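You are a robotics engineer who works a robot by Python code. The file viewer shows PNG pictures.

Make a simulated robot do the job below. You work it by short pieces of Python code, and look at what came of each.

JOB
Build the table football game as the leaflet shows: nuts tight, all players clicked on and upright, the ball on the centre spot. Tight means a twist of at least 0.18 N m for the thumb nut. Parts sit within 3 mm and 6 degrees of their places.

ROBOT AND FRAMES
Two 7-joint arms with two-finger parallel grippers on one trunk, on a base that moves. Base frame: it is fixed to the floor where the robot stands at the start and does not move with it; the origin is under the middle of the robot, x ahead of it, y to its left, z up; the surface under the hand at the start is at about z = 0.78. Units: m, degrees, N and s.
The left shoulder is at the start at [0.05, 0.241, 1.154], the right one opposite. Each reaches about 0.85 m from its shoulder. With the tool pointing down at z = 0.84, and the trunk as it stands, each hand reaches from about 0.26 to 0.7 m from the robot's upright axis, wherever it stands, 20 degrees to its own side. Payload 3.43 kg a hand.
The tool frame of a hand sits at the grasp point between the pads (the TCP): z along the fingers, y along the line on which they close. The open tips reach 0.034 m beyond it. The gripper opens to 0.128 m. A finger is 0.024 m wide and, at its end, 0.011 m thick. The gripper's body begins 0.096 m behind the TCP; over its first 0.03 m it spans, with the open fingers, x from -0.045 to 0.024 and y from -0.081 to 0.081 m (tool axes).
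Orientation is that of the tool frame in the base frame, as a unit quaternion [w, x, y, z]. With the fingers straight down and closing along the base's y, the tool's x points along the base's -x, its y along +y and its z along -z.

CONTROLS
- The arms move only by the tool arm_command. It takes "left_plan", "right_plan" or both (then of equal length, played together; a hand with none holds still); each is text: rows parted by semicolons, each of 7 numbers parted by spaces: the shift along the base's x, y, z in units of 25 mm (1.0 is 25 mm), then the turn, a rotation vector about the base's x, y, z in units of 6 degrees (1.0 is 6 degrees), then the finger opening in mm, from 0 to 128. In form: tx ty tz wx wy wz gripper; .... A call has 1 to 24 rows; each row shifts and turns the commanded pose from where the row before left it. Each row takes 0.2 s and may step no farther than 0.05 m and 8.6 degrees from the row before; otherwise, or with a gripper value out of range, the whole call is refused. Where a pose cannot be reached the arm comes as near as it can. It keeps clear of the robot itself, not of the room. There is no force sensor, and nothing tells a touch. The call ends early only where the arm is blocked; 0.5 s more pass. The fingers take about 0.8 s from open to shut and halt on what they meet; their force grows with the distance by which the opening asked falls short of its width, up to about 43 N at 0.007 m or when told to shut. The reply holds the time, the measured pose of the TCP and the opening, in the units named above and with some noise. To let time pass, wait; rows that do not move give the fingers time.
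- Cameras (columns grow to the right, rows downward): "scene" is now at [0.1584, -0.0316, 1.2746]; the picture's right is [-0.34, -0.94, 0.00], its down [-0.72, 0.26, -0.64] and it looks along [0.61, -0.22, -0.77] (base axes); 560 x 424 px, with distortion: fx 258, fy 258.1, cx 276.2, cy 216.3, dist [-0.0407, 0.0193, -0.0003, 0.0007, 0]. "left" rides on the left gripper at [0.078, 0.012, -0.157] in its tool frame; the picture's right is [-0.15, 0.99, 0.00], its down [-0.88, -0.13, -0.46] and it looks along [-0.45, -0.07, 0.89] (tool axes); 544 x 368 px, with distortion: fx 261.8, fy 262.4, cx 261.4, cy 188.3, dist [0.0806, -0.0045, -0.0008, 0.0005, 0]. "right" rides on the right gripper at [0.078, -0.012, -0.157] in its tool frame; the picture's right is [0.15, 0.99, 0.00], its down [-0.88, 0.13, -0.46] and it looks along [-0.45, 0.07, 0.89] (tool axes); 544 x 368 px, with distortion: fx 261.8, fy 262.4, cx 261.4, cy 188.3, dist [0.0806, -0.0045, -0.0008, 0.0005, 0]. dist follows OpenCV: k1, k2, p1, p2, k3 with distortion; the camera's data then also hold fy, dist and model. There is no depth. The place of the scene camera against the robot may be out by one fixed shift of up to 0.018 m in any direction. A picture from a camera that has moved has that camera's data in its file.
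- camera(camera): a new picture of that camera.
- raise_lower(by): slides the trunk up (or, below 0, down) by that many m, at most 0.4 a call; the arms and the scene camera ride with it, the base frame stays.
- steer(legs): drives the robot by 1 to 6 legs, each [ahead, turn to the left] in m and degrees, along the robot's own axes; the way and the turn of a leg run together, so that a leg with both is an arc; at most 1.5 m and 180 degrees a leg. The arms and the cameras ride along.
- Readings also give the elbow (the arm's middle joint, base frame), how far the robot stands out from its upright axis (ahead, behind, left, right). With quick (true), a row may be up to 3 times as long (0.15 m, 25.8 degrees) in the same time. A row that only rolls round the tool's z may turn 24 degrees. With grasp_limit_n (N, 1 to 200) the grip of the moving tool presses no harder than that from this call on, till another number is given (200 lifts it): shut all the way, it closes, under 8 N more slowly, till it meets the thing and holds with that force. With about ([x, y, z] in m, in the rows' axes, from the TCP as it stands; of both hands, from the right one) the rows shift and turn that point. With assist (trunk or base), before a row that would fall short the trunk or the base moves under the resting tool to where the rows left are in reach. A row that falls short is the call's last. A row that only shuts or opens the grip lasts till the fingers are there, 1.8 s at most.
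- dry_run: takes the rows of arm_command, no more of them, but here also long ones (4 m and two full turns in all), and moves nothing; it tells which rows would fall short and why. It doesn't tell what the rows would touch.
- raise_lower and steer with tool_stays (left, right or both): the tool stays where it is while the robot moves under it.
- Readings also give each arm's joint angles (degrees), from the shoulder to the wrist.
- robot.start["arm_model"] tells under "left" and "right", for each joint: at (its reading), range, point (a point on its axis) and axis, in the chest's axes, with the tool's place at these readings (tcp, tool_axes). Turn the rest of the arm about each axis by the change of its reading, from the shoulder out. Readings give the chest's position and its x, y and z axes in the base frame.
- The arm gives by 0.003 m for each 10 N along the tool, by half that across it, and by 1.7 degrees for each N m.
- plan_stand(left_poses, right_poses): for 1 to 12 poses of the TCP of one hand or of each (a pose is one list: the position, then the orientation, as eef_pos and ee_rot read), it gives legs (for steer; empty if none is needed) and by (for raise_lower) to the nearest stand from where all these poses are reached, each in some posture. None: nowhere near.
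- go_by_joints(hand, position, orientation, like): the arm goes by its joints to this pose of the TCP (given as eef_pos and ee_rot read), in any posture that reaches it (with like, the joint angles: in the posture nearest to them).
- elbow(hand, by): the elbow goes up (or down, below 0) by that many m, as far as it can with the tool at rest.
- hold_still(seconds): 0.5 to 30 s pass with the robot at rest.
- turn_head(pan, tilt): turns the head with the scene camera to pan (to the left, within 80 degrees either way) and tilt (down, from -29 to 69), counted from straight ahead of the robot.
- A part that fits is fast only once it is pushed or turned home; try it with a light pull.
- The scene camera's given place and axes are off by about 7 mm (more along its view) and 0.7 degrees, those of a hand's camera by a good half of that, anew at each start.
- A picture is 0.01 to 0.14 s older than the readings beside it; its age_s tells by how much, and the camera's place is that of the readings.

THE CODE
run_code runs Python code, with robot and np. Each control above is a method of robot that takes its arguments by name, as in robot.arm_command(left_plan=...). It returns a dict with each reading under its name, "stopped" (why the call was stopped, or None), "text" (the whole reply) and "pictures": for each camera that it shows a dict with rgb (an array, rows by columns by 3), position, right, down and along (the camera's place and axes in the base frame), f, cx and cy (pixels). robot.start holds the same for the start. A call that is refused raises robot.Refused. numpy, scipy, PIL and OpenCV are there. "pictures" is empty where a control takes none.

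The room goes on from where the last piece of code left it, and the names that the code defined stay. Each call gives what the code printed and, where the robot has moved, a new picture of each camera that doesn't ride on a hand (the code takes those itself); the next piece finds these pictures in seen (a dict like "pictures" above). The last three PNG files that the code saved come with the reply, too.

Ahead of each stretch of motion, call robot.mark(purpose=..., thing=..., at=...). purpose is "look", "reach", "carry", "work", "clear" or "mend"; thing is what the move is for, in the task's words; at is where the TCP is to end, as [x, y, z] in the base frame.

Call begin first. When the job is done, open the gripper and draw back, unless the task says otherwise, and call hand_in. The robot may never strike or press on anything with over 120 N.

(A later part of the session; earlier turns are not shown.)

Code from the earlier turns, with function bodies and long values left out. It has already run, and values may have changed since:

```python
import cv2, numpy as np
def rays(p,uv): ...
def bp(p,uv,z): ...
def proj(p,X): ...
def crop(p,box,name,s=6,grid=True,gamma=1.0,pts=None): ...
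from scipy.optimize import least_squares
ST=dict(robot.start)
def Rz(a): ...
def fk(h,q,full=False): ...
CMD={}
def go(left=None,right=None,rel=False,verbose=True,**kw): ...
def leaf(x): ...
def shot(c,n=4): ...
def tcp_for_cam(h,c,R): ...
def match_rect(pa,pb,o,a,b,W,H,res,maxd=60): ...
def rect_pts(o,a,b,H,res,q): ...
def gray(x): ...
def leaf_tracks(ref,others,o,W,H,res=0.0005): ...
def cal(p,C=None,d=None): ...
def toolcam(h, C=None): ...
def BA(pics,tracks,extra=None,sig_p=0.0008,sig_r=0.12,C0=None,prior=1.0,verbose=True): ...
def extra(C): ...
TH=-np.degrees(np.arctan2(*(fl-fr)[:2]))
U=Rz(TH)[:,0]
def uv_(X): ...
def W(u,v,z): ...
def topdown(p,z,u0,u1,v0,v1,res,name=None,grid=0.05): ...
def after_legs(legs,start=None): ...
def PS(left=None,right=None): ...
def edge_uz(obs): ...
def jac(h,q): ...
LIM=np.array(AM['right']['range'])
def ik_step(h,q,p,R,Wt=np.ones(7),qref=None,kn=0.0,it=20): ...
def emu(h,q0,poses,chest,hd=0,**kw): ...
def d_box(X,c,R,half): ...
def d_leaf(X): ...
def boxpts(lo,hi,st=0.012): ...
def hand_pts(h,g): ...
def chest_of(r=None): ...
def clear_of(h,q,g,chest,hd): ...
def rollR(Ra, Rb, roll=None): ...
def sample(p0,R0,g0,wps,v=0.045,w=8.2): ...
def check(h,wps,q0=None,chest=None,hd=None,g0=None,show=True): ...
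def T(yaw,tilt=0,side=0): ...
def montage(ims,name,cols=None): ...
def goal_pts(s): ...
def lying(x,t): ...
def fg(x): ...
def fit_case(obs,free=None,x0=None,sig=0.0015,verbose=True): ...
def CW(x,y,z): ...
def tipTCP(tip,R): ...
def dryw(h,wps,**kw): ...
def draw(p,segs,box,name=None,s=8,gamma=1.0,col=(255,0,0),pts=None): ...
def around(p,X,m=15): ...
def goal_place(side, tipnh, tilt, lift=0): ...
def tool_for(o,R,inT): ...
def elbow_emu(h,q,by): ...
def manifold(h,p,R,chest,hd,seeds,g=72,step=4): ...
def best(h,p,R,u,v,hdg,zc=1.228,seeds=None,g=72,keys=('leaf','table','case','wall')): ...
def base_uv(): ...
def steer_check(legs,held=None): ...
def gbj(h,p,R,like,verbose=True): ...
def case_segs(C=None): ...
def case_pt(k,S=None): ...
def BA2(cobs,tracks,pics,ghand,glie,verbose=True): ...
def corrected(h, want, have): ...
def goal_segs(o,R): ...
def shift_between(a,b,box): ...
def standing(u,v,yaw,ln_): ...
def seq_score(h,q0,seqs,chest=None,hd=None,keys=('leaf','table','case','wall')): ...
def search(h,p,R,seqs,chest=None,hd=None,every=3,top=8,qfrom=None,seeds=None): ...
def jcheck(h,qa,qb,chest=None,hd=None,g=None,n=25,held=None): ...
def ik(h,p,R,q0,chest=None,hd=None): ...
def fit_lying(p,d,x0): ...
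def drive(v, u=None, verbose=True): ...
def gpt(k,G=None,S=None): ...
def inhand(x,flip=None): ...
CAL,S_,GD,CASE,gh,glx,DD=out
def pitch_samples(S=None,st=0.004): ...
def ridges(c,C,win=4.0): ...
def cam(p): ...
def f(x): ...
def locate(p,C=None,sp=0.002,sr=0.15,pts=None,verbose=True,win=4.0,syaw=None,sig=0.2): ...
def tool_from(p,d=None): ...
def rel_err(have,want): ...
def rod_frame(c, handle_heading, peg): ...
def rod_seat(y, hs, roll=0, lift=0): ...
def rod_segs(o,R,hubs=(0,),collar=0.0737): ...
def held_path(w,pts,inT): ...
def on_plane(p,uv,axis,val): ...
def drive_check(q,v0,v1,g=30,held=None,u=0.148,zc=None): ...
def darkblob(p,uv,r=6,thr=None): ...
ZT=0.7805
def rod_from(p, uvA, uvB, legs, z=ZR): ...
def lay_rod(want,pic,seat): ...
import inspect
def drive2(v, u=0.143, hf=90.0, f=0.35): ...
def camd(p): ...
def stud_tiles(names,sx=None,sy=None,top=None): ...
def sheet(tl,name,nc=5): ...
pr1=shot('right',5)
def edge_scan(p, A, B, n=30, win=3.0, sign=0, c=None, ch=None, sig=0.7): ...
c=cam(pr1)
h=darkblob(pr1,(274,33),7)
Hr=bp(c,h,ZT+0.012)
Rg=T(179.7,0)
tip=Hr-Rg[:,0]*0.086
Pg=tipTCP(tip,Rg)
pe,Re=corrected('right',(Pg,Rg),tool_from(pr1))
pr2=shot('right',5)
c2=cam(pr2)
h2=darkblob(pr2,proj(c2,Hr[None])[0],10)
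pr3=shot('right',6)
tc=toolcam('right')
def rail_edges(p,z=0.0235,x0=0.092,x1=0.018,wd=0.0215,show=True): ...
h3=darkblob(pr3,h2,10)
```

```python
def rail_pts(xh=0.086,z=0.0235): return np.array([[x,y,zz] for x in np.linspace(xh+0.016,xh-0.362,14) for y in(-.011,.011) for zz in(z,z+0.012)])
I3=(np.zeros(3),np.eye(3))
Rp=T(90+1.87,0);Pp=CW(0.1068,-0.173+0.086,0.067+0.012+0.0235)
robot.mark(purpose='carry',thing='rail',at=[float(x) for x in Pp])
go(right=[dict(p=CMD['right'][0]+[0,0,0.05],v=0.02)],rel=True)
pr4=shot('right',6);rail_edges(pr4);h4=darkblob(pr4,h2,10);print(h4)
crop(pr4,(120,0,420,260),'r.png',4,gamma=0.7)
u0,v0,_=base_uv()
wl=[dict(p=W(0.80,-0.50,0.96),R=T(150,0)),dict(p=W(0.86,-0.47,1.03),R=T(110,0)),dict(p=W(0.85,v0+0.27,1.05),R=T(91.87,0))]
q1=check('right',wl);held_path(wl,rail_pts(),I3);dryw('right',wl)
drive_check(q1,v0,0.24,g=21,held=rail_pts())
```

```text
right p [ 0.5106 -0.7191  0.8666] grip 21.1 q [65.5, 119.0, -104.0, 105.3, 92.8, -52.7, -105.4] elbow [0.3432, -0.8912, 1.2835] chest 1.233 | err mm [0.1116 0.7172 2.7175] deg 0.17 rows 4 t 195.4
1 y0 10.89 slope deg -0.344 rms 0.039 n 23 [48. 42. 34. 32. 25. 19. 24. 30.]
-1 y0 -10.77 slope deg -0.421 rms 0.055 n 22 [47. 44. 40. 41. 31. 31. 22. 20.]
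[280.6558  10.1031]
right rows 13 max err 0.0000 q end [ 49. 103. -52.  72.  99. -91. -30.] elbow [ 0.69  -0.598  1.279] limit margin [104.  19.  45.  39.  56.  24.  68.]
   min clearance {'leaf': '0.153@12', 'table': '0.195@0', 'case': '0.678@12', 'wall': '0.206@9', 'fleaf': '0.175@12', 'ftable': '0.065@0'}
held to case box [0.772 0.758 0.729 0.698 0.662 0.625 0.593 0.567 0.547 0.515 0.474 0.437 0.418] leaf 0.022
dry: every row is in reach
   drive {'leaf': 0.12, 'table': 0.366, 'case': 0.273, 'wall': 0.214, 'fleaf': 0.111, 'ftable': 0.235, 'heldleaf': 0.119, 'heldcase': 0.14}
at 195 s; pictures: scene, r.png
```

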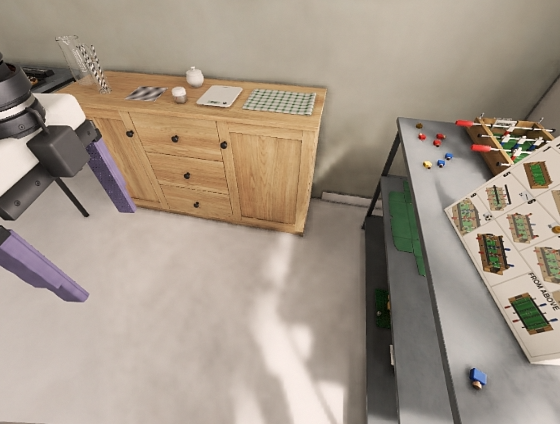

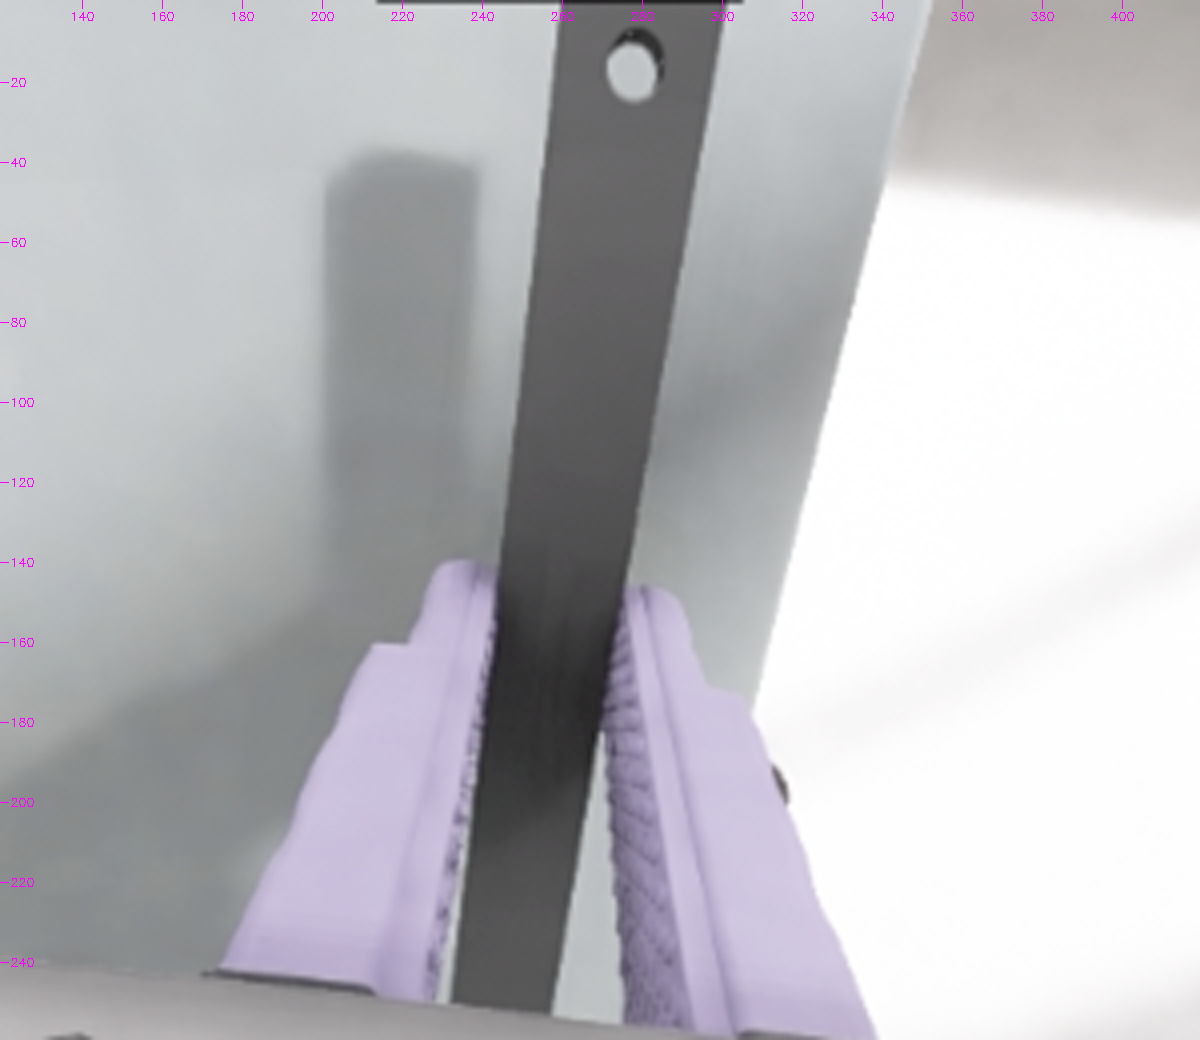

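```python
def rail_fit(p,z=0.0235,wd=0.0218,show=True,pitch=None):
    # rail in the tool frame from its two top edges: y0, yaw, z, pitch (width fixed)
    E=[]
    for s in(1,-1):
        for x0,x1,n in((0.092,0.018,24),(-0.040,-0.062,10)):
            e=edge_scan(p,[x0,s*wd/2-0.007*x0,z],[x1,s*wd/2-0.007*x1,z],n,2.2,c=tc)
            if len(e): e=e[e[:,3]>max(6,0.4*np.median(e[:,3]))];E+=[(s,*x[:2]) for x in e]
    E=np.array(E);d=rays(tc,E[:,1:]);o=tc['position']
    def f(k):
        t=(k[2]+k[3]*o[0]-o[2])/(d[:,2]-k[3]*d[:,0]);X=o+d*t[:,None];return np.r_[(X[:,1]-k[0]-k[1]*X[:,0]-E[:,0]*wd/2)/1e-4,(k[3]-(pitch or 0))/(1e-4 if pitch is not None else 0.05)]
    s=least_squares(f,[0,0,z,0],loss='soft_l1',x_scale=[1e-4,1e-3,1e-3,1e-2]);k=s.x
    if show: print('rail y0 %.2f yaw %.3f z %.1f pitch %.2f rms %.3f n %d'%(k[0]*1e3,np.degrees(k[1]),k[2]*1e3,np.degrees(k[3]),np.std(s.fun)*0.1,len(E)),[(int(s_),int(((E[:,0]==s_)&(E[:,2]>170)).sum())) for s_ in(1,-1)])
    return k
rail_fit(pr4);rail_fit(pr4,pitch=0.0)
wl=[dict(p=W(0.83,-0.54,0.95),R=T(152,0)),dict(p=W(0.89,-0.52,1.02),R=T(110,0)),dict(p=W(0.86,v0+0.25,1.05),R=T(91.87,0))]
q1=check('right',wl);held_path(wl,rail_pts(),I3);dryw('right',wl)
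drive_check(q1,v0,0.24,g=21,held=rail_pts())
for vr in(0.15,0.2,0.25):
    check('right',[dict(p=Pp+[0,0,0.06],R=Rp),dict(p=Pp,v=0.03)],q0=q1,chest=W(0.142,vr,1.228),hd=TH+90,g0=22)
```

```text
rail y0 0.13 yaw -0.434 z 24.5 pitch -0.66 rms 0.069 n 67 [(1, 10), (-1, 10)]
rail y0 0.12 yaw -0.399 z 24.1 pitch -0.00 rms 0.079 n 67 [(1, 10), (-1, 10)]
right rows 14 max err 0.0000 q end [ 45. 107. -53.  71. 103. -88. -34.] elbow [ 0.685 -0.608  1.294] limit margin [104.  17.  44.  40.  52.  27.  67.]
   min clearance {'leaf': '0.170@13', 'table': '0.194@0', 'case': '0.696@13', 'wall': '0.178@9', 'fleaf': '0.196@13', 'ftable': '0.064@0'}
held to case box [0.778 0.773 0.753 0.731 0.7   0.666 0.637 0.615 0.597 0.57  0.53  0.49  0.456 0.437] leaf 0.076
dry: every row is in reach
   drive {'leaf': 0.125, 'table': 0.366, 'case': 0.273, 'wall': 0.204, 'fleaf': 0.121, 'ftable': 0.235, 'heldleaf': 0.128, 'heldcase': 0.14}
right rows 6 max err 0.0000 q end [ 45.  77. -50.  27.  89. -80. -55.] elbow [0.681 0.27  1.176] limit margin [110.  43.  93.  25.  62.  29. 117.]
   min clearance {'leaf': '0.083@5', 'table': '0.201@5', 'case': '0.109@5', 'wall': '0.140@5', 'fleaf': '0.274@0', 'ftable': '0.071@5'}
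right rows 6 max err 0.0000 q end [ 40.  89. -70.  41. 113. -70. -54.] elbow [0.693 0.271 1.214] limit margin [106.  42.  77.  39.  51.  30. 118.]
   min clearance {'leaf': '0.118@5', 'table': '0.201@5', 'case': '0.109@5', 'wall': '0.140@5', 'fleaf': '0.302@0', 'ftable': '0.071@5'}
right rows 7 max err 0.0000 q end [ 46.  97. -86.  49. 122. -64. -57.] elbow [0.693 0.288 1.241] limit margin [112.  40.  61.  47.  42.  30. 115.]
   min clearance {'leaf': '0.147@6', 'table': '0.201@6', 'case': '0.109@6', 'wall': '0.140@6', 'fleaf': '0.325@6', 'ftable': '0.071@6'}
at 195 s; pictures: scene
```

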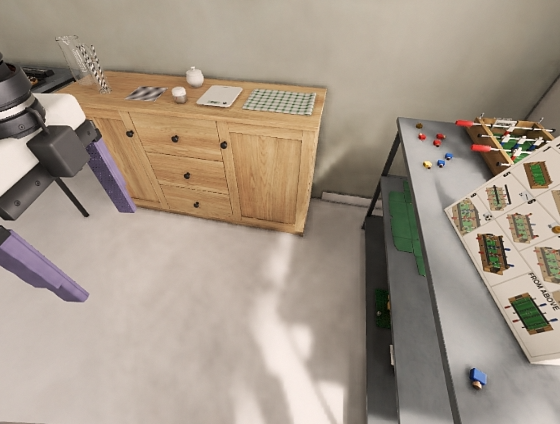

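```python
go(right=wl,rel=True)
drive2(0.23,0.142,90.1)
p=shot('right',5);rail_fit(p);locate(p,win=6)
w=[dict(p=Pp+[0,0,0.07],R=Rp),dict(p=Pp+[0,0,0.034],v=0.025)];w2=w+[dict(p=Pp+[0,0,-0.002],v=0.02)]
check('right',w2);held_path(w,rail_pts(),I3);dryw('right',w2)
draw(camd(p),case_segs(),(0,0,544,368),'r.png',2.4)
```

```text
right p [ 0.6489 -0.6706  1.0526] grip 20.9 q [46.3, 106.5, -52.7, 70.8, 102.6, -88.8, -34.0] elbow [0.3929, -0.8292, 1.2905] chest 1.231 | err mm [-0.264   0.4736  2.6   ] deg 0.27 rows 14 t 198.6
drive [[0.844, 0.067]] None [ 0.1381  0.2333 90.4797] t 202.9
rail y0 0.54 yaw -0.174 z 28.1 pitch 0.57 rms 0.198 n 66 [(1, 10), (-1, 9)]
locate: n 164 rms 0.11 d mm [ 0.28  0.36 -0.72] deg [-0.09 -0.14 -0.06] sd [0.92 0.7  0.22]
right rows 8 max err 0.0000 q end [ 44.  94. -84.  44. 122. -66. -58.] elbow [0.689 0.29  1.233] limit margin [110.  41.  63.  42.  42.  29. 114.]
   min clearance {'leaf': '0.141@7', 'table': '0.199@7', 'case': '0.107@7', 'wall': '0.140@7', 'fleaf': '0.333@7', 'ftable': '0.069@7'}
held to case box [0.126 0.1   0.07  0.043 0.021 0.009] leaf 0.274
dry: every row is in reach
at 203 s; pictures: scene, r.png
```

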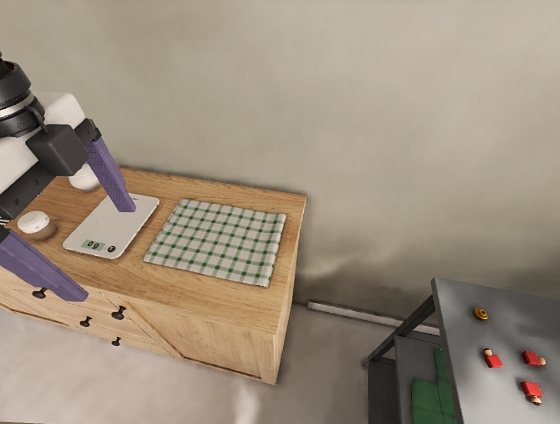

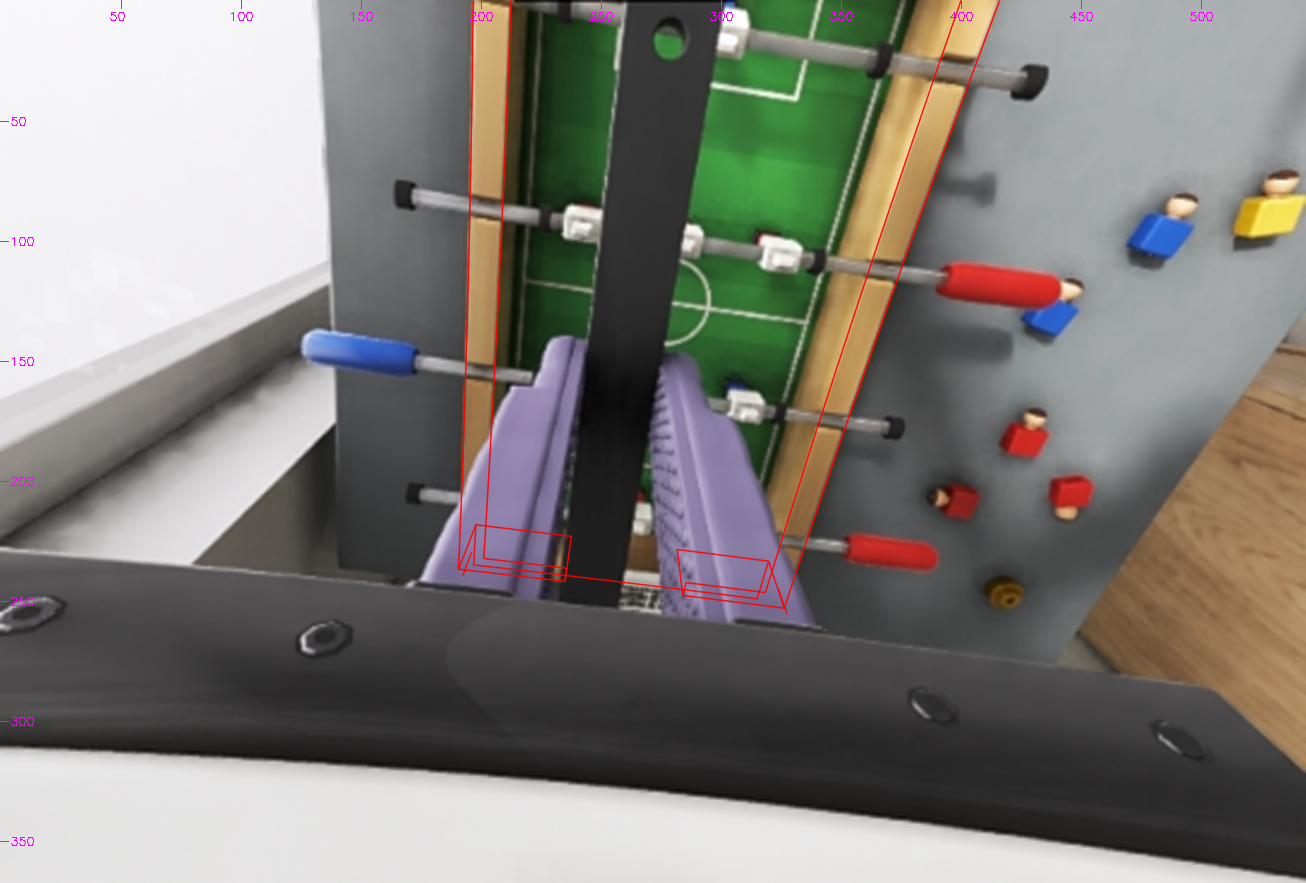

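```python
go(right=w)
p=shot('right',6);locate(p,win=6);rail_fit(p,pitch=0.0)
want=(Pp,Rp);rel_err(tool_from(p),want)
draw(camd(p),case_segs(),(0,0,544,368),'r.png',2.4)
a1=crop(pr4,(255,0,305,40),None,14,gamma=0.6);a2=draw(camd(p),[(CW(.1068,-.173,.067),CW(.1068,-.173,.092))],(255,0,305,40),None,14,gamma=0.6)
montage([a1,a2],'a.png');pq1=p
```

```text
right p [1.0216 0.0332 0.9217] grip 20.9 q [46.0, 98.2, -79.1, 49.1, 117.2, -69.8, -54.6] elbow [0.7429, -0.021, 1.2494] chest 1.231 | err mm [-2.1179 -1.4461  2.3735] deg 0.22 rows 6 t 204.7
locate: n 149 rms 0.09 d mm [ 0.21 -0.28  0.65] deg [ 0.03 -0.01 -0.12] sd [0.29 0.27 0.26]
rail y0 0.64 yaw -0.258 z 26.9 pitch 0.00 rms 0.104 n 52 [(1, 0), (-1, 10)]
have-want (case axes) mm [-1.82 -1.98 35.82] deg [ 0.25 -0.21 -0.29]
at 205 s; pictures: scene, r.png, a.png
```

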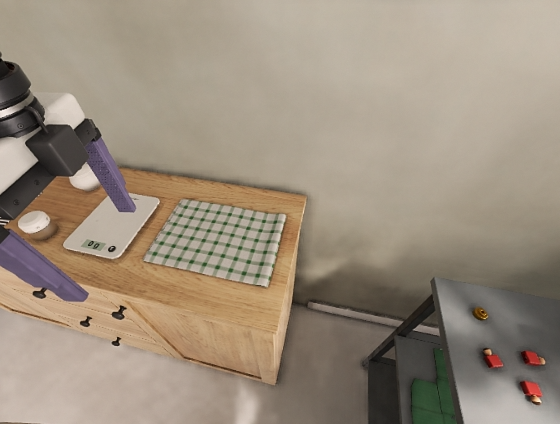

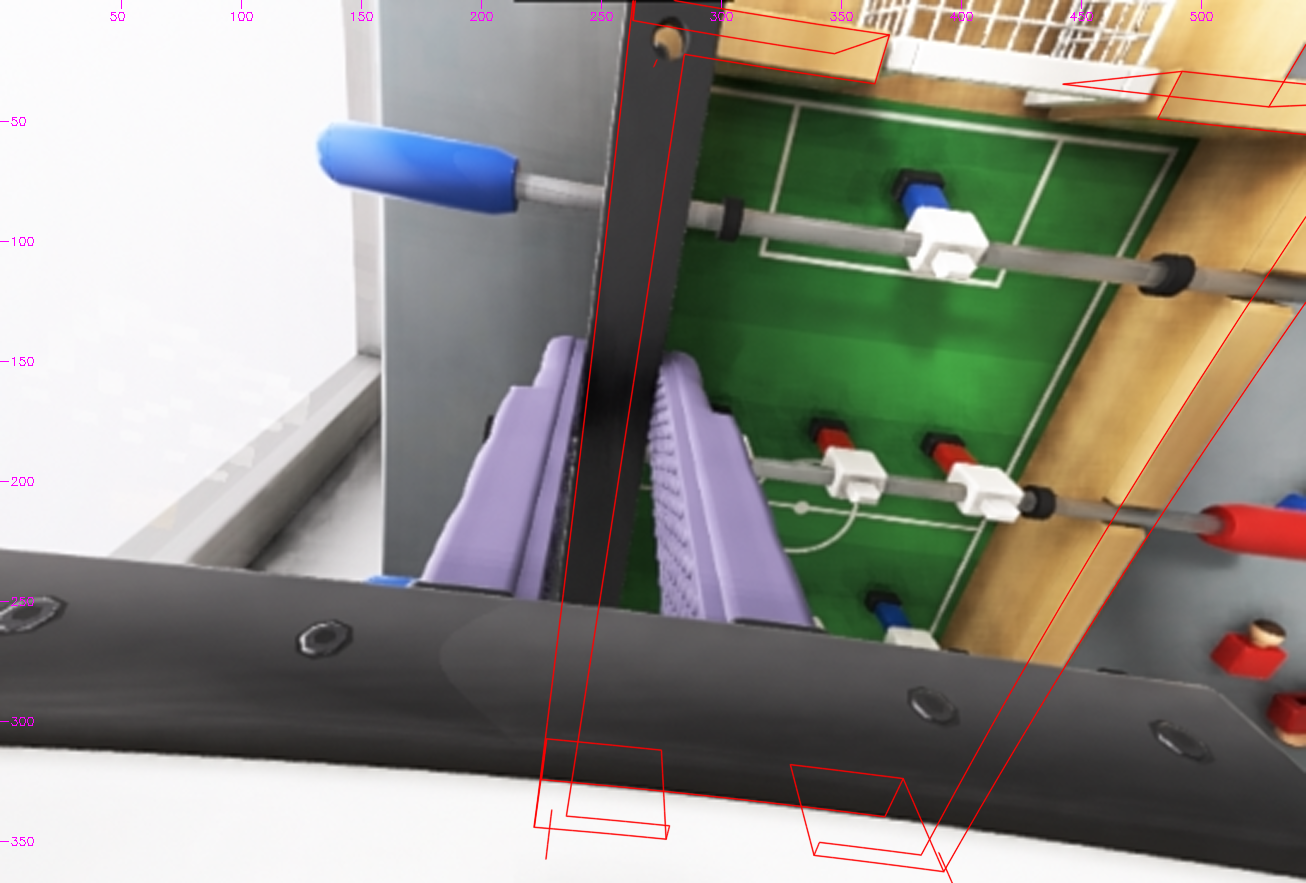

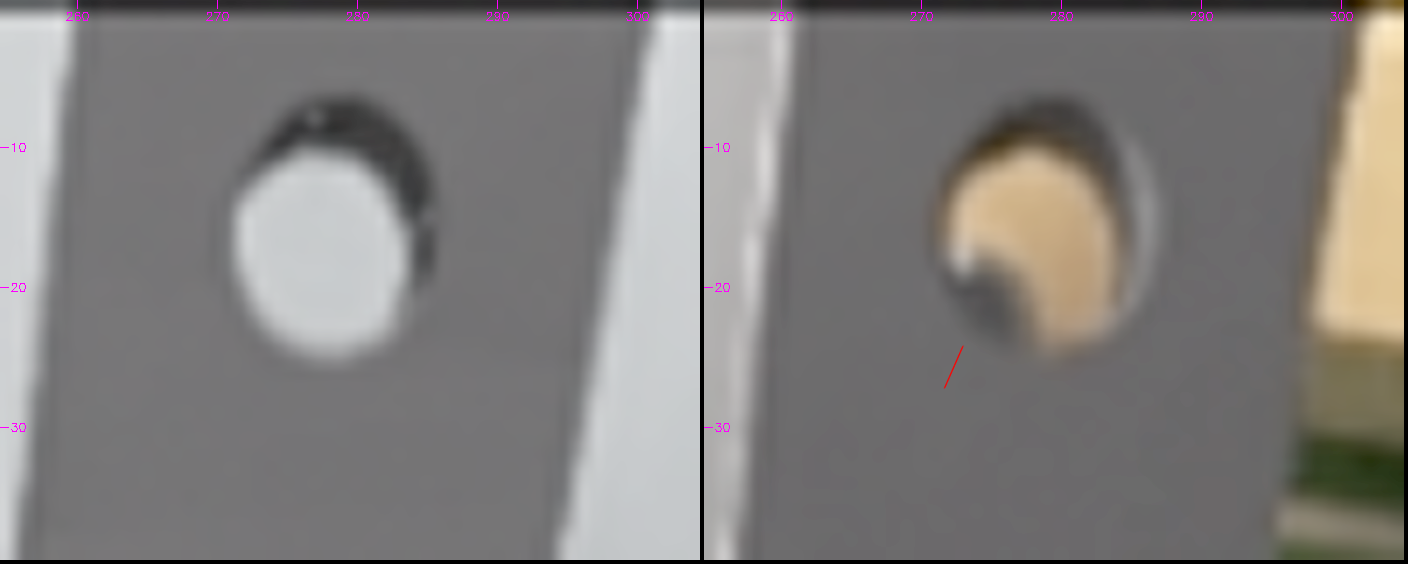

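```python
def edge_y(p,s,x0,x1,n=12,z=0.0238):
    e=edge_scan(p,[x0,s*0.0109-0.007*x0,z],[x1,s*0.0109-0.007*x1,z],n,2.5,c=tc)
    if len(e)==0: return None
    X=np.array([bp(tc,x[:2],z) for x in e]);return round(float(np.median(X[:,1])*1e3),2),int(np.median(e[:,3])),len(e)
for nm in('pr3','pr4','pq1'):
    P_=globals()[nm];print(nm,[[edge_y(P_,s,a,b) for s in(-1,1)] for a,b in((0.093,0.085),(0.06,0.03),(-0.042,-0.062))])
montage([crop(P_,(215,170,290,260),None,8,gamma=0.6) for P_ in(pr4,pq1)],'a.png')
```

```text
pr3 [[(-11.52, 9, 8), (10.39, 14, 12)], [(-11.13, 6, 12), (10.54, 3, 11)], [(-12.08, 33, 12), (11.36, 23, 12)]]
pr4 [[(-11.41, 45, 8), (10.38, 42, 12)], [(-11.1, 30, 12), (10.65, 24, 12)], [(-10.34, 45, 12), (11.28, 46, 12)]]
pq1 [[(-10.64, 39, 8), (10.67, 41, 12)], [(-10.4, 24, 12), (11.02, 7, 12)], [(-10.01, 16, 12), (11.51, 2, 12)]]
at 205 s; pictures: a.png
```

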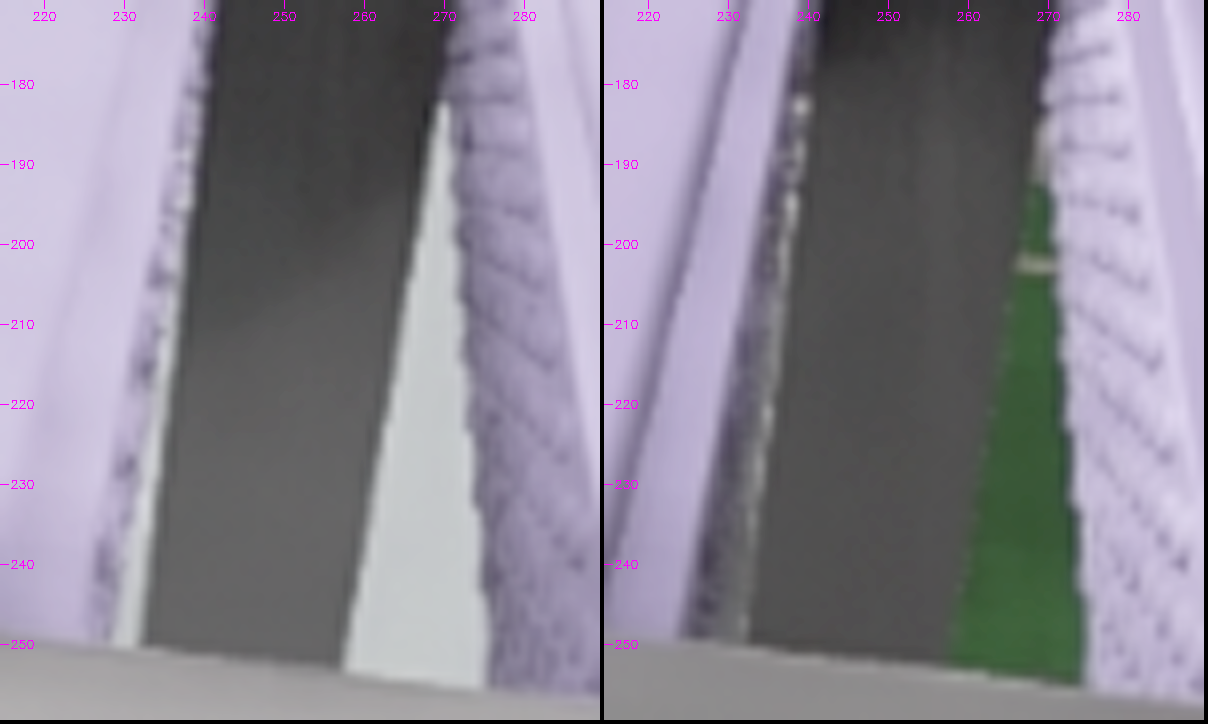

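```python
RailT=(np.array([0.0866,-0.0002,0.0358]),Rz(-0.40))
def rail_seat(sx): 
    x=-CASE['R'][:,1];z=np.array([0,0,-1.]);return CW(sx*0.1068,-0.173,0.067),np.array([x,np.cross(z,x),z]).T
want=tool_for(*rail_seat(1),RailT)
def rail_err(p,sx,RailT):
    tp,tR=tool_from(p);o=tp+tR@RailT[0];R=tR@RailT[1];a=(o-CASE['c'])@CASE['R']-[sx*0.1068,-0.173,0.067];b=(o-R[:,0]*0.346-CASE['c'])@CASE['R']-[sx*0.1068,0.173,0.067]
    print('near hole',(a*1e3).round(2),'far hole',(b*1e3).round(2));return a,b
def hole_pic(p,sx,name='a.png',RailT=None):
    c=camd(p);th=np.linspace(0,2*np.pi,25);ring=[CW(sx*.1068+.003*np.cos(t),-.173+.003*np.sin(t),.092) for t in th]
    montage([crop(p,(255,0,305,40),None,14,gamma=0.6),draw(c,list(zip(ring[:-1],ring[1:])),(255,0,305,40),None,14,gamma=0.6)],name)
rail_err(pq1,1,RailT)
pe,Re=corrected('right',want,tool_from(pq1))
go(right=[dict(p=pe+[0,0,0.029],R=Re,n=2)],rel=True)
p=shot('right',6);locate(p,win=5);rail_err(p,1,RailT);hole_pic(p,1);pq2=p
```

```text
near hole [-1.92 -2.42 35.15] far hole [-2.62 -2.43 36.62]
right p [1.0251 0.0351 0.9138] grip 20.9 q [45.9, 96.6, -79.4, 46.9, 117.5, -69.7, -55.4] elbow [0.7432, -0.0133, 1.2442] chest 1.231 | err mm [-1.6238 -1.1438  0.9886] deg 0.44 rows 4 t 206.0
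locate: n 154 rms 0.09 d mm [0.46 1.37 0.67] deg [ 0.12 -0.09  0.02] sd [0.27 0.27 0.25]
near hole [ 0.57  0.46 28.75] far hole [ 0.06  0.46 30.26]
at 206 s; pictures: scene, a.png
```

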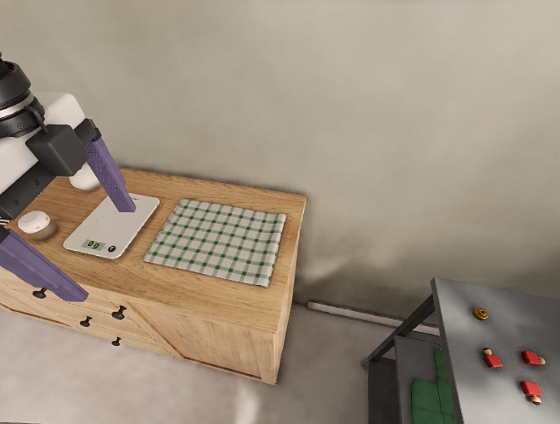

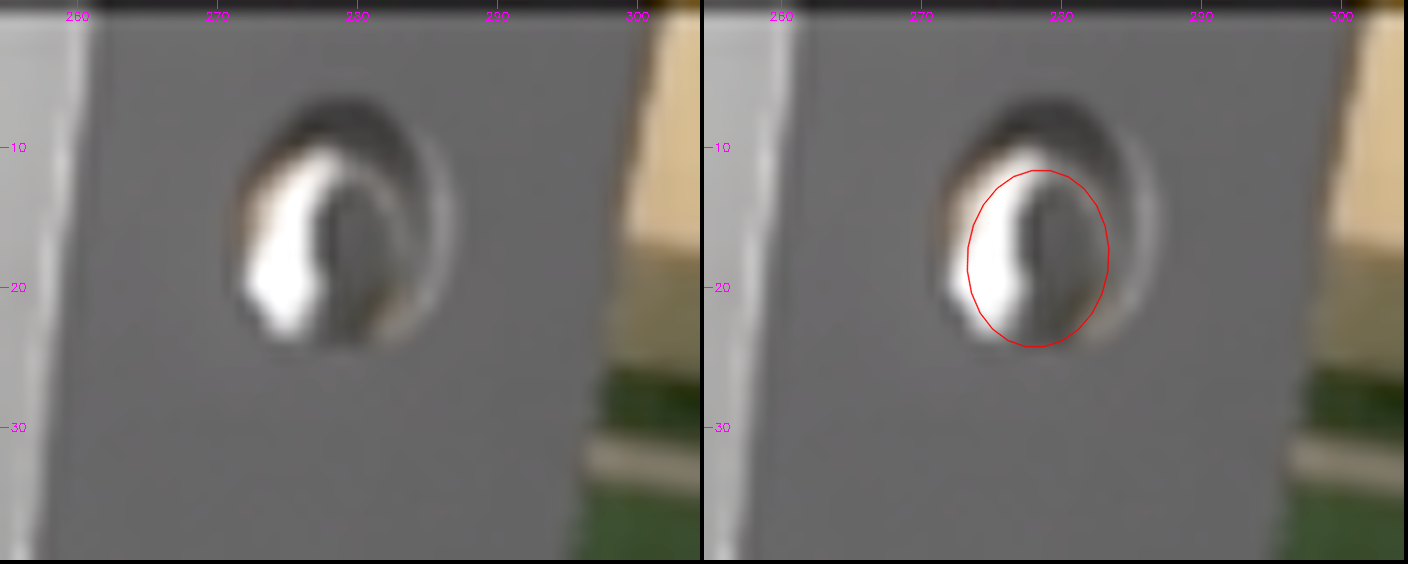

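```python
Pn,Rn=CMD['right'];Pn=Pn-CASE['R']@[0.00035,0.0004,0]
go(right=[dict(p=Pn+[0,0,-0.002],n=1,blend=0),dict(p=Pn+[0,0,-0.009],n=3)],rel=True)
p=shot('right',6);locate(p,win=5);rail_err(p,1,RailT);hole_pic(p,1);pq3=p
print([[edge_y(p,s,a,b) for s in(-1,1)] for a,b in((0.093,0.085),(0.06,0.03),(-0.042,-0.062))])
crop(p,(0,0,544,368),'r.png',2.4)
```

```text
right p [1.0251 0.0343 0.9067] grip 20.9 q [45.5, 95.6, -80.1, 45.9, 118.2, -69.2, -55.9] elbow [0.746, -0.0107, 1.2423] chest 1.231 | err mm [-1.153  -1.6972  2.8886] deg 0.26 rows 4 t 207.7
locate: n 153 rms 0.09 d mm [-0.01 -1.42  0.62] deg [ 0.06 -0.05 -0.02] sd [0.25 0.24 0.24]
near hole [ 0.63  0.05 21.58] far hole [-0.33  0.05 21.31]
[[(-10.58, 37, 8), (10.8, 29, 12)], [(-10.38, 23, 12), (11.03, 8, 12)], [(-10.04, 17, 12), (11.48, 3, 12)]]
at 208 s; pictures: scene, a.png, r.png
```

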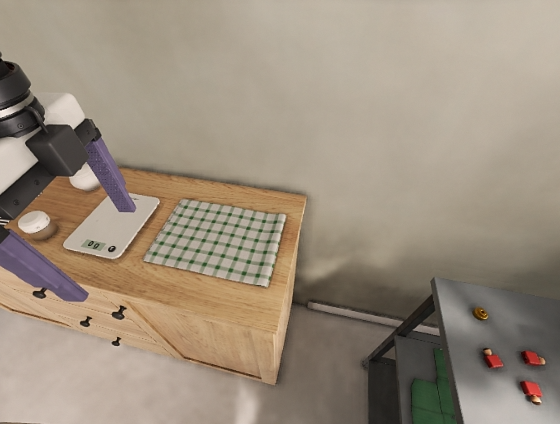

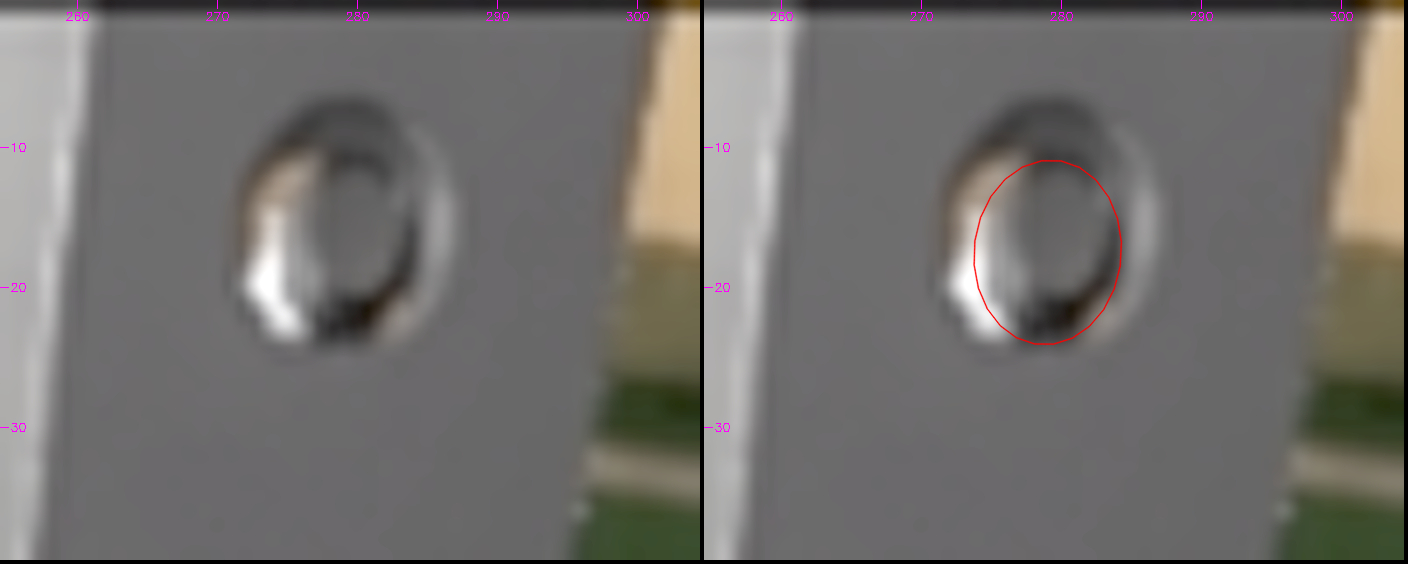

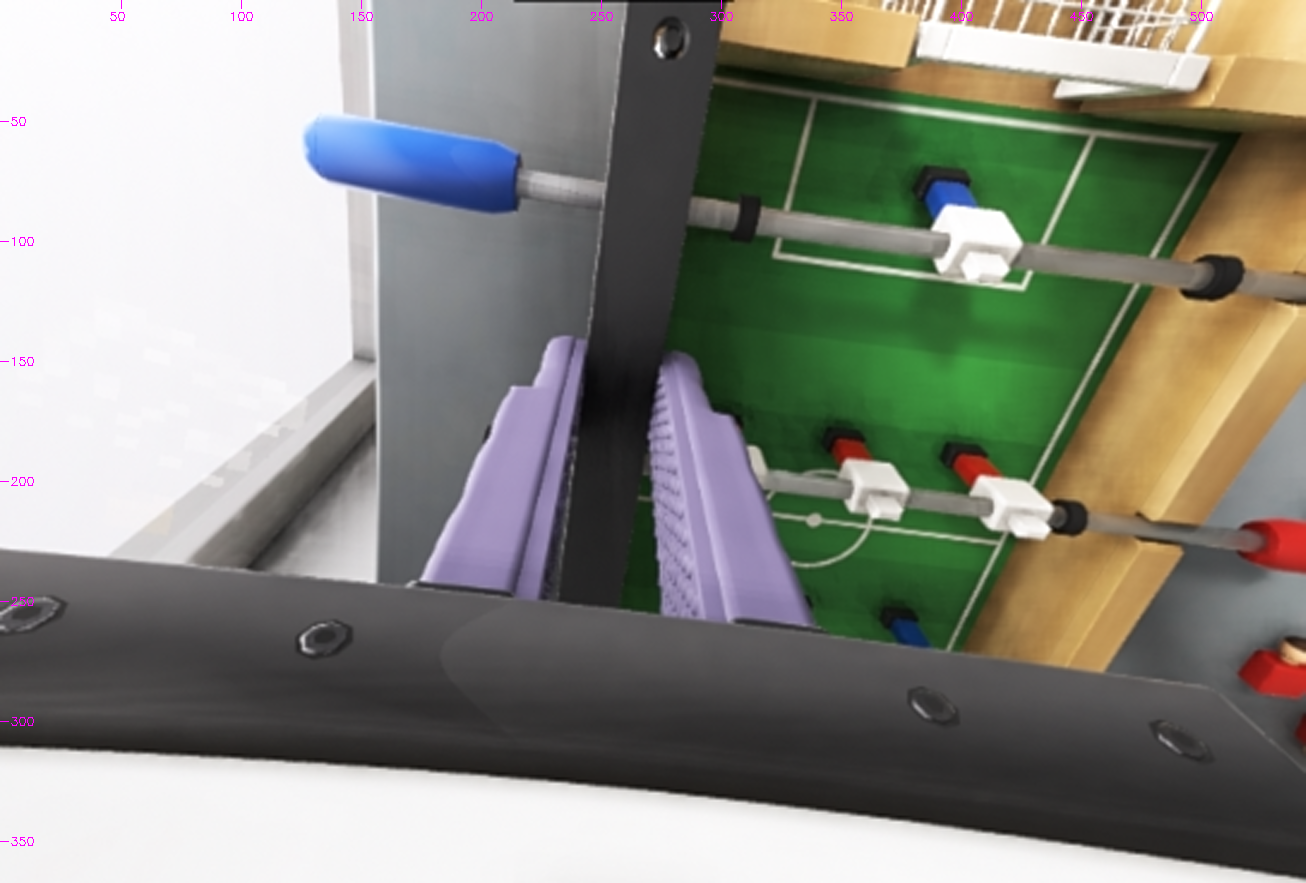

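```python
Pn,Rn=CMD['right']
go(right=[dict(p=Pn+[0,0,-0.012]-CASE['R']@[0.0002,0,0],n=3,blend=0)],rel=True)
p=shot('right',6);locate(p,win=5);rail_err(p,1,RailT);hole_pic(p,1);pq4=p
print([[edge_y(p,s,a,b) for s in(-1,1)] for a,b in((0.093,0.085),(0.06,0.03),(-0.042,-0.062))])
```

```text
right p [1.0247 0.0352 0.8938] grip 20.9 q [44.7, 94.5, -81.8, 45.0, 120.1, -67.5, -56.5] elbow [0.7473, -0.0069, 1.2361] chest 1.231 | err mm [-1.3665 -0.8694  1.9886] deg 0.30 rows 3 t 208.8
locate: n 151 rms 0.10 d mm [ 0.26  0.42 -0.8 ] deg [ 0.05 -0.09 -0.06] sd [0.22 0.22 0.21]
near hole [0.02 0.12 8.67] far hole [-0.59  0.12  8.13]
[[(-10.53, 35, 8), (11.0, 7, 9)], [(-10.34, 21, 12), (11.01, 7, 11)], [(-10.05, 15, 12), (11.44, 3, 12)]]
at 209 s; pictures: scene, a.png
```

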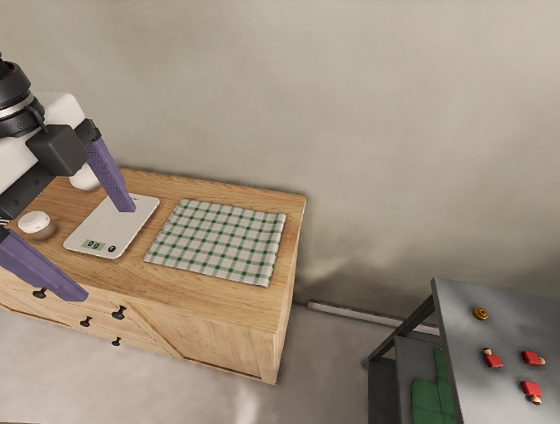

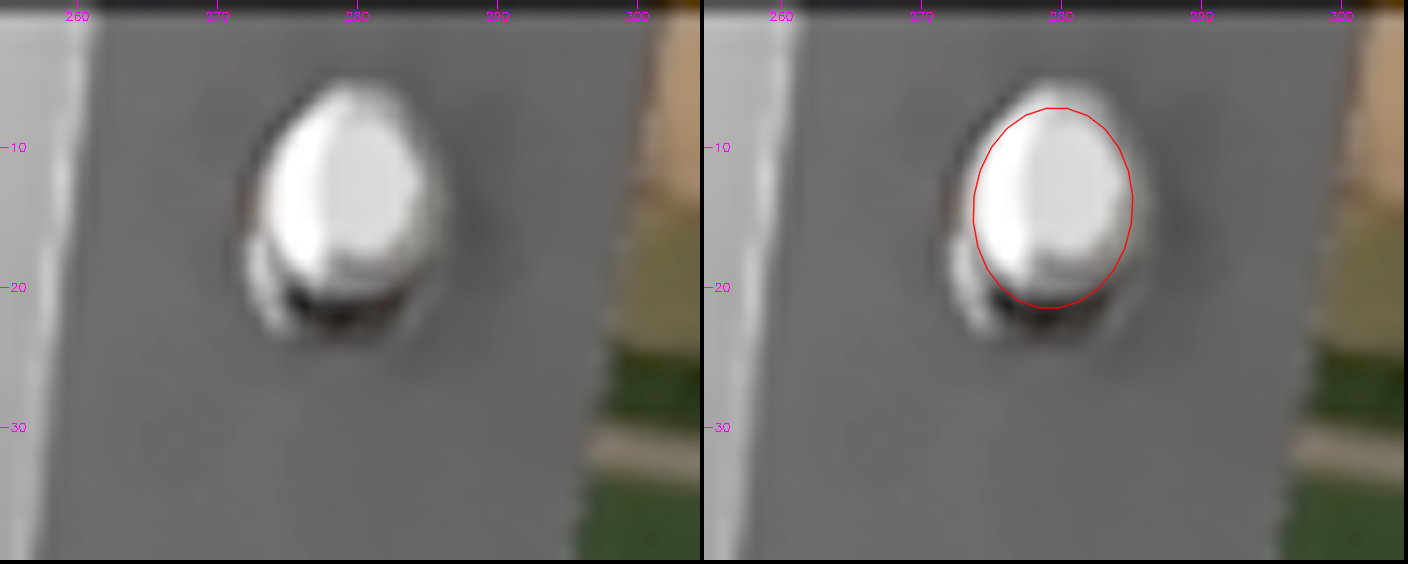

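```python
Pn,Rn=CMD['right']
go(right=[dict(p=Pn+[0,0,-0.0085],n=2,blend=0)],rel=True)
p=shot('right',4);locate(p,win=5);rail_err(p,1,RailT)
u0,v0,_=base_uv();Pn,Rn=CMD['right']
Ptr=W(0.85,v0+0.22,1.07);w_up=[dict(p=Pn+[0,0,0.05]),dict(p=Ptr,R=T(90,0,-5),g=44)]
q1=check('right',w_up,g0=34);drive_check(q1,v0,-0.55,g=44)
robot.mark(purpose='clear',thing='rail',at=[float(x) for x in Ptr])
go(right=[dict(g=36,n=1,gnow=True)],rel=True)
go(right=w_up,rel=True)
pc2=shot('right',5);locate(pc2,win=6)
segs=[(CW(.1068+a,-.188,.079),CW(.1068+a,.188,.079)) for a in(-.011,.011)]
draw(camd(pc2),segs,(0,0,544,368),'r.png',2.4)
```

```text
right p [1.0244 0.0344 0.8863] grip 20.9 q [44.1, 93.8, -82.7, 44.4, 121.3, -66.4, -57.1] elbow [0.7509, -0.0049, 1.2337] chest 1.231 | err mm [-1.6665 -1.6694  2.9886] deg 0.30 rows 2 t 209.6
locate: n 148 rms 0.10 d mm [ 0.62  0.58 -0.04] deg [-0.09 -0.1  -0.12] sd [0.21 0.21 0.2 ]
near hole [-0.1  -0.47  1.45] far hole [-0.51 -0.47  1.21]
right rows 6 max err 0.0000 q end [ 47. 117. -58.  82. 105. -82. -29.] elbow [0.664 0.203 1.326] limit margin [111.  30.  67.  45.  46.  33. 117.]
   min clearance {'leaf': '0.146@0', 'table': '0.223@0', 'case': '0.131@0', 'wall': '0.141@0', 'fleaf': '0.291@5', 'ftable': '0.093@0'}
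   drive {'leaf': 0.13, 'table': 0.379, 'case': 0.287, 'wall': 0.22, 'fleaf': 0.109, 'ftable': 0.253}
right p [1.0244 0.0344 0.8863] grip 35.8 q [44.1, 93.8, -82.7, 44.3, 121.4, -66.4, -57.1] elbow [0.748, -0.0061, 1.232] chest 1.231 | err mm [-1.6665 -1.6694  2.9886] deg 0.30 rows 1 t 210.5
right p [0.9586 0.0826 1.0725] grip 44.0 q [45.7, 117.7, -57.6, 82.4, 105.5, -82.0, -29.8] elbow [0.6881, -0.0718, 1.3265] chest 1.231 | err mm [-0.9372 -1.7796  2.5   ] deg 0.35 rows 6 t 212.3
locate: n 264 rms 0.10 d mm [-1.07  0.48 -1.62] deg [-0.03 -0.16  0.03] sd [0.83 0.58 0.19]
at 212 s; pictures: scene, r.png
```

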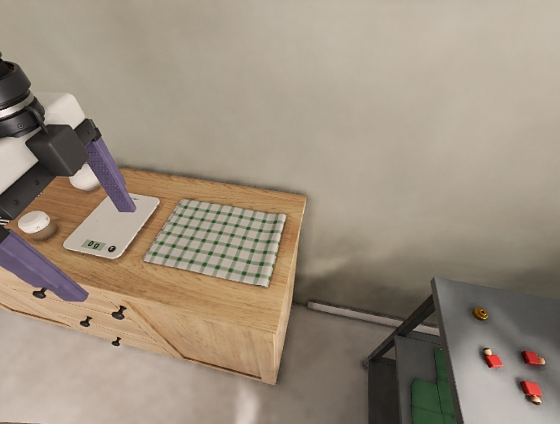

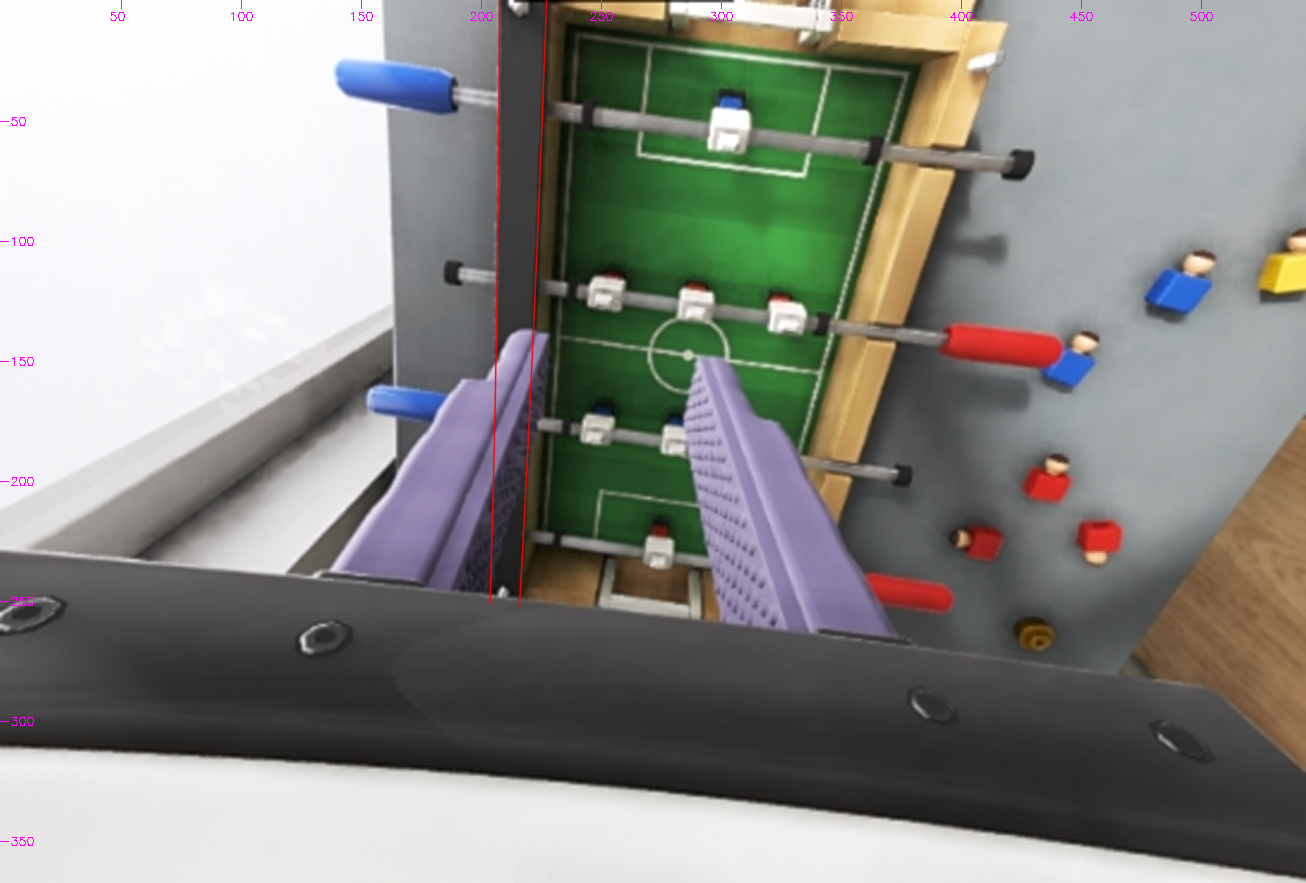

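```python
q1=np.array(ST['right_joint angles'],float)
import io,contextlib
def quick(w,q0,ch,g0=40,hd=None):
    hd=TH+90 if hd is None else hd
    p0,R0_=fk('right',q0);p0=Rz(hd)@p0+ch;R0_=Rz(hd)@R0_
    ps=sample(p0,R0_,g0,w);o=emu('right',q0,ps,ch,hd);Q=np.array([q for q,e in o])
    cl=[clear_of('right',q,x[2],ch,hd)[0] for (q,e),x in zip(o[::2]+o[-1:],ps[::2]+ps[-1:])]
    return Q[-1],max(e for q,e in o),np.minimum(Q-LIM[:,0],LIM[:,1]-Q).min(0),{k:round(float(min(c[k] for c in cl)),3) for k in cl[0]}
for dz in(0,0.08,0.15):
  for vr in(-0.46,-0.52):
    for s in(4,7,10,13):
        ch=W(0.146,vr,1.228-dz);Rg=T(90,0,-s);Pg=tipTCP(W(1.005,-0.397,ZT+0.004),Rg)
        q,e,m,c=quick([dict(p=Pg-Rg[:,2]*0.08-0.02*U,R=Rg),dict(p=Pg,v=0.03)],q1,ch)
        print(dz,vr,s,'err %.4f'%e,q.round(0),'lim',m.min().round(0),c['leaf'],c['wall'])
```

```text
0 -0.46 4 err 0.0381 [  73.   98. -136.   40.  146.  -53.  -76.] lim 11.0 0.122 0.099
0 -0.46 7 err 0.0337 [  72.  100. -131.   45.  138.  -49.  -72.] lim 16.0 0.121 0.107
0 -0.46 10 err 0.0124 [  82.   97. -147.   41.  145.  -45.  -76.] lim 0.0 0.12 0.1
0 -0.46 13 err 0.0135 [  77.  102. -136.   48.  132.  -41.  -67.] lim 11.0 0.119 0.11
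0 -0.52 4 err 0.0169 [ 17.  78. -72.  12. 142. -65. -79.] lim 10.0 0.139 0.09
0 -0.52 7 err 0.0038 [ 22.  77. -89.  10. 154. -62. -80.] lim 7.0 0.138 0.089
0 -0.52 10 err 0.0000 [  45.   84. -122.   27.  162.  -50.  -78.] lim 2.0 0.137 0.094
0 -0.52 13 err 0.0000 [  57.   89. -127.   38.  149.  -42.  -70.] lim 15.0 0.136 0.103
0.08 -0.46 4 err 0.0000 [  78.   94. -142.   22.  152.  -67.  -83.] lim 5.0 0.079 0.076
0.08 -0.46 7 err 0.0000 [  73.  102. -119.   36.  130.  -61.  -74.] lim 27.0 0.078 0.085
0.08 -0.46 10 err 0.0000 [  71.  106. -114.   45.  122.  -57.  -68.] lim 26.0 0.077 0.094
0.08 -0.46 13 err 0.0000 [  70.  109. -112.   52.  117.  -52.  -63.] lim 24.0 0.075 0.103
0.08 -0.52 4 err 0.0000 [  47.   85. -107.   13.  148.  -72.  -80.] lim 11.0 0.107 0.076
0.08 -0.52 7 err 0.0000 [  57.   94. -105.   32.  131.  -63.  -70.] lim 29.0 0.106 0.085
0.08 -0.52 10 err 0.0000 [  59.   99. -103.   42.  123.  -57.  -64.] lim 29.0 0.105 0.094
0.08 -0.52 13 err 0.0000 [  59.  102. -102.   50.  118.  -53.  -58.] lim 29.0 0.104 0.103
0.15 -0.46 4 err 0.0000 [ 64. 103. -96.  30. 119. -76. -75.] lim 28.0 0.064 0.076
0.15 -0.46 7 err 0.0000 [ 64. 108. -95.  41. 116. -71. -70.] lim 26.0 0.063 0.085
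0.15 -0.46 10 err 0.0000 [ 64. 112. -95.  49. 113. -66. -65.] lim 24.0 0.062 0.094
0.15 -0.46 13 err 0.0000 [ 64. 115. -95.  56. 110. -62. -61.] lim 22.0 0.06 0.103
0.15 -0.52 4 err 0.0000 [ 51.  95. -78.  25. 115. -78. -71.] lim 23.0 0.097 0.076
0.15 -0.52 7 err 0.0000 [ 54. 101. -83.  38. 114. -72. -65.] lim 29.0 0.097 0.085
0.15 -0.52 10 err 0.0000 [ 55. 105. -85.  47. 112. -67. -60.] lim 29.0 0.096 0.094
0.15 -0.52 13 err 0.0000 [ 56. 108. -86.  54. 109. -63. -55.] lim 27.0 0.095 0.103
at 212 s; pictures: none, as the robot has not moved
```

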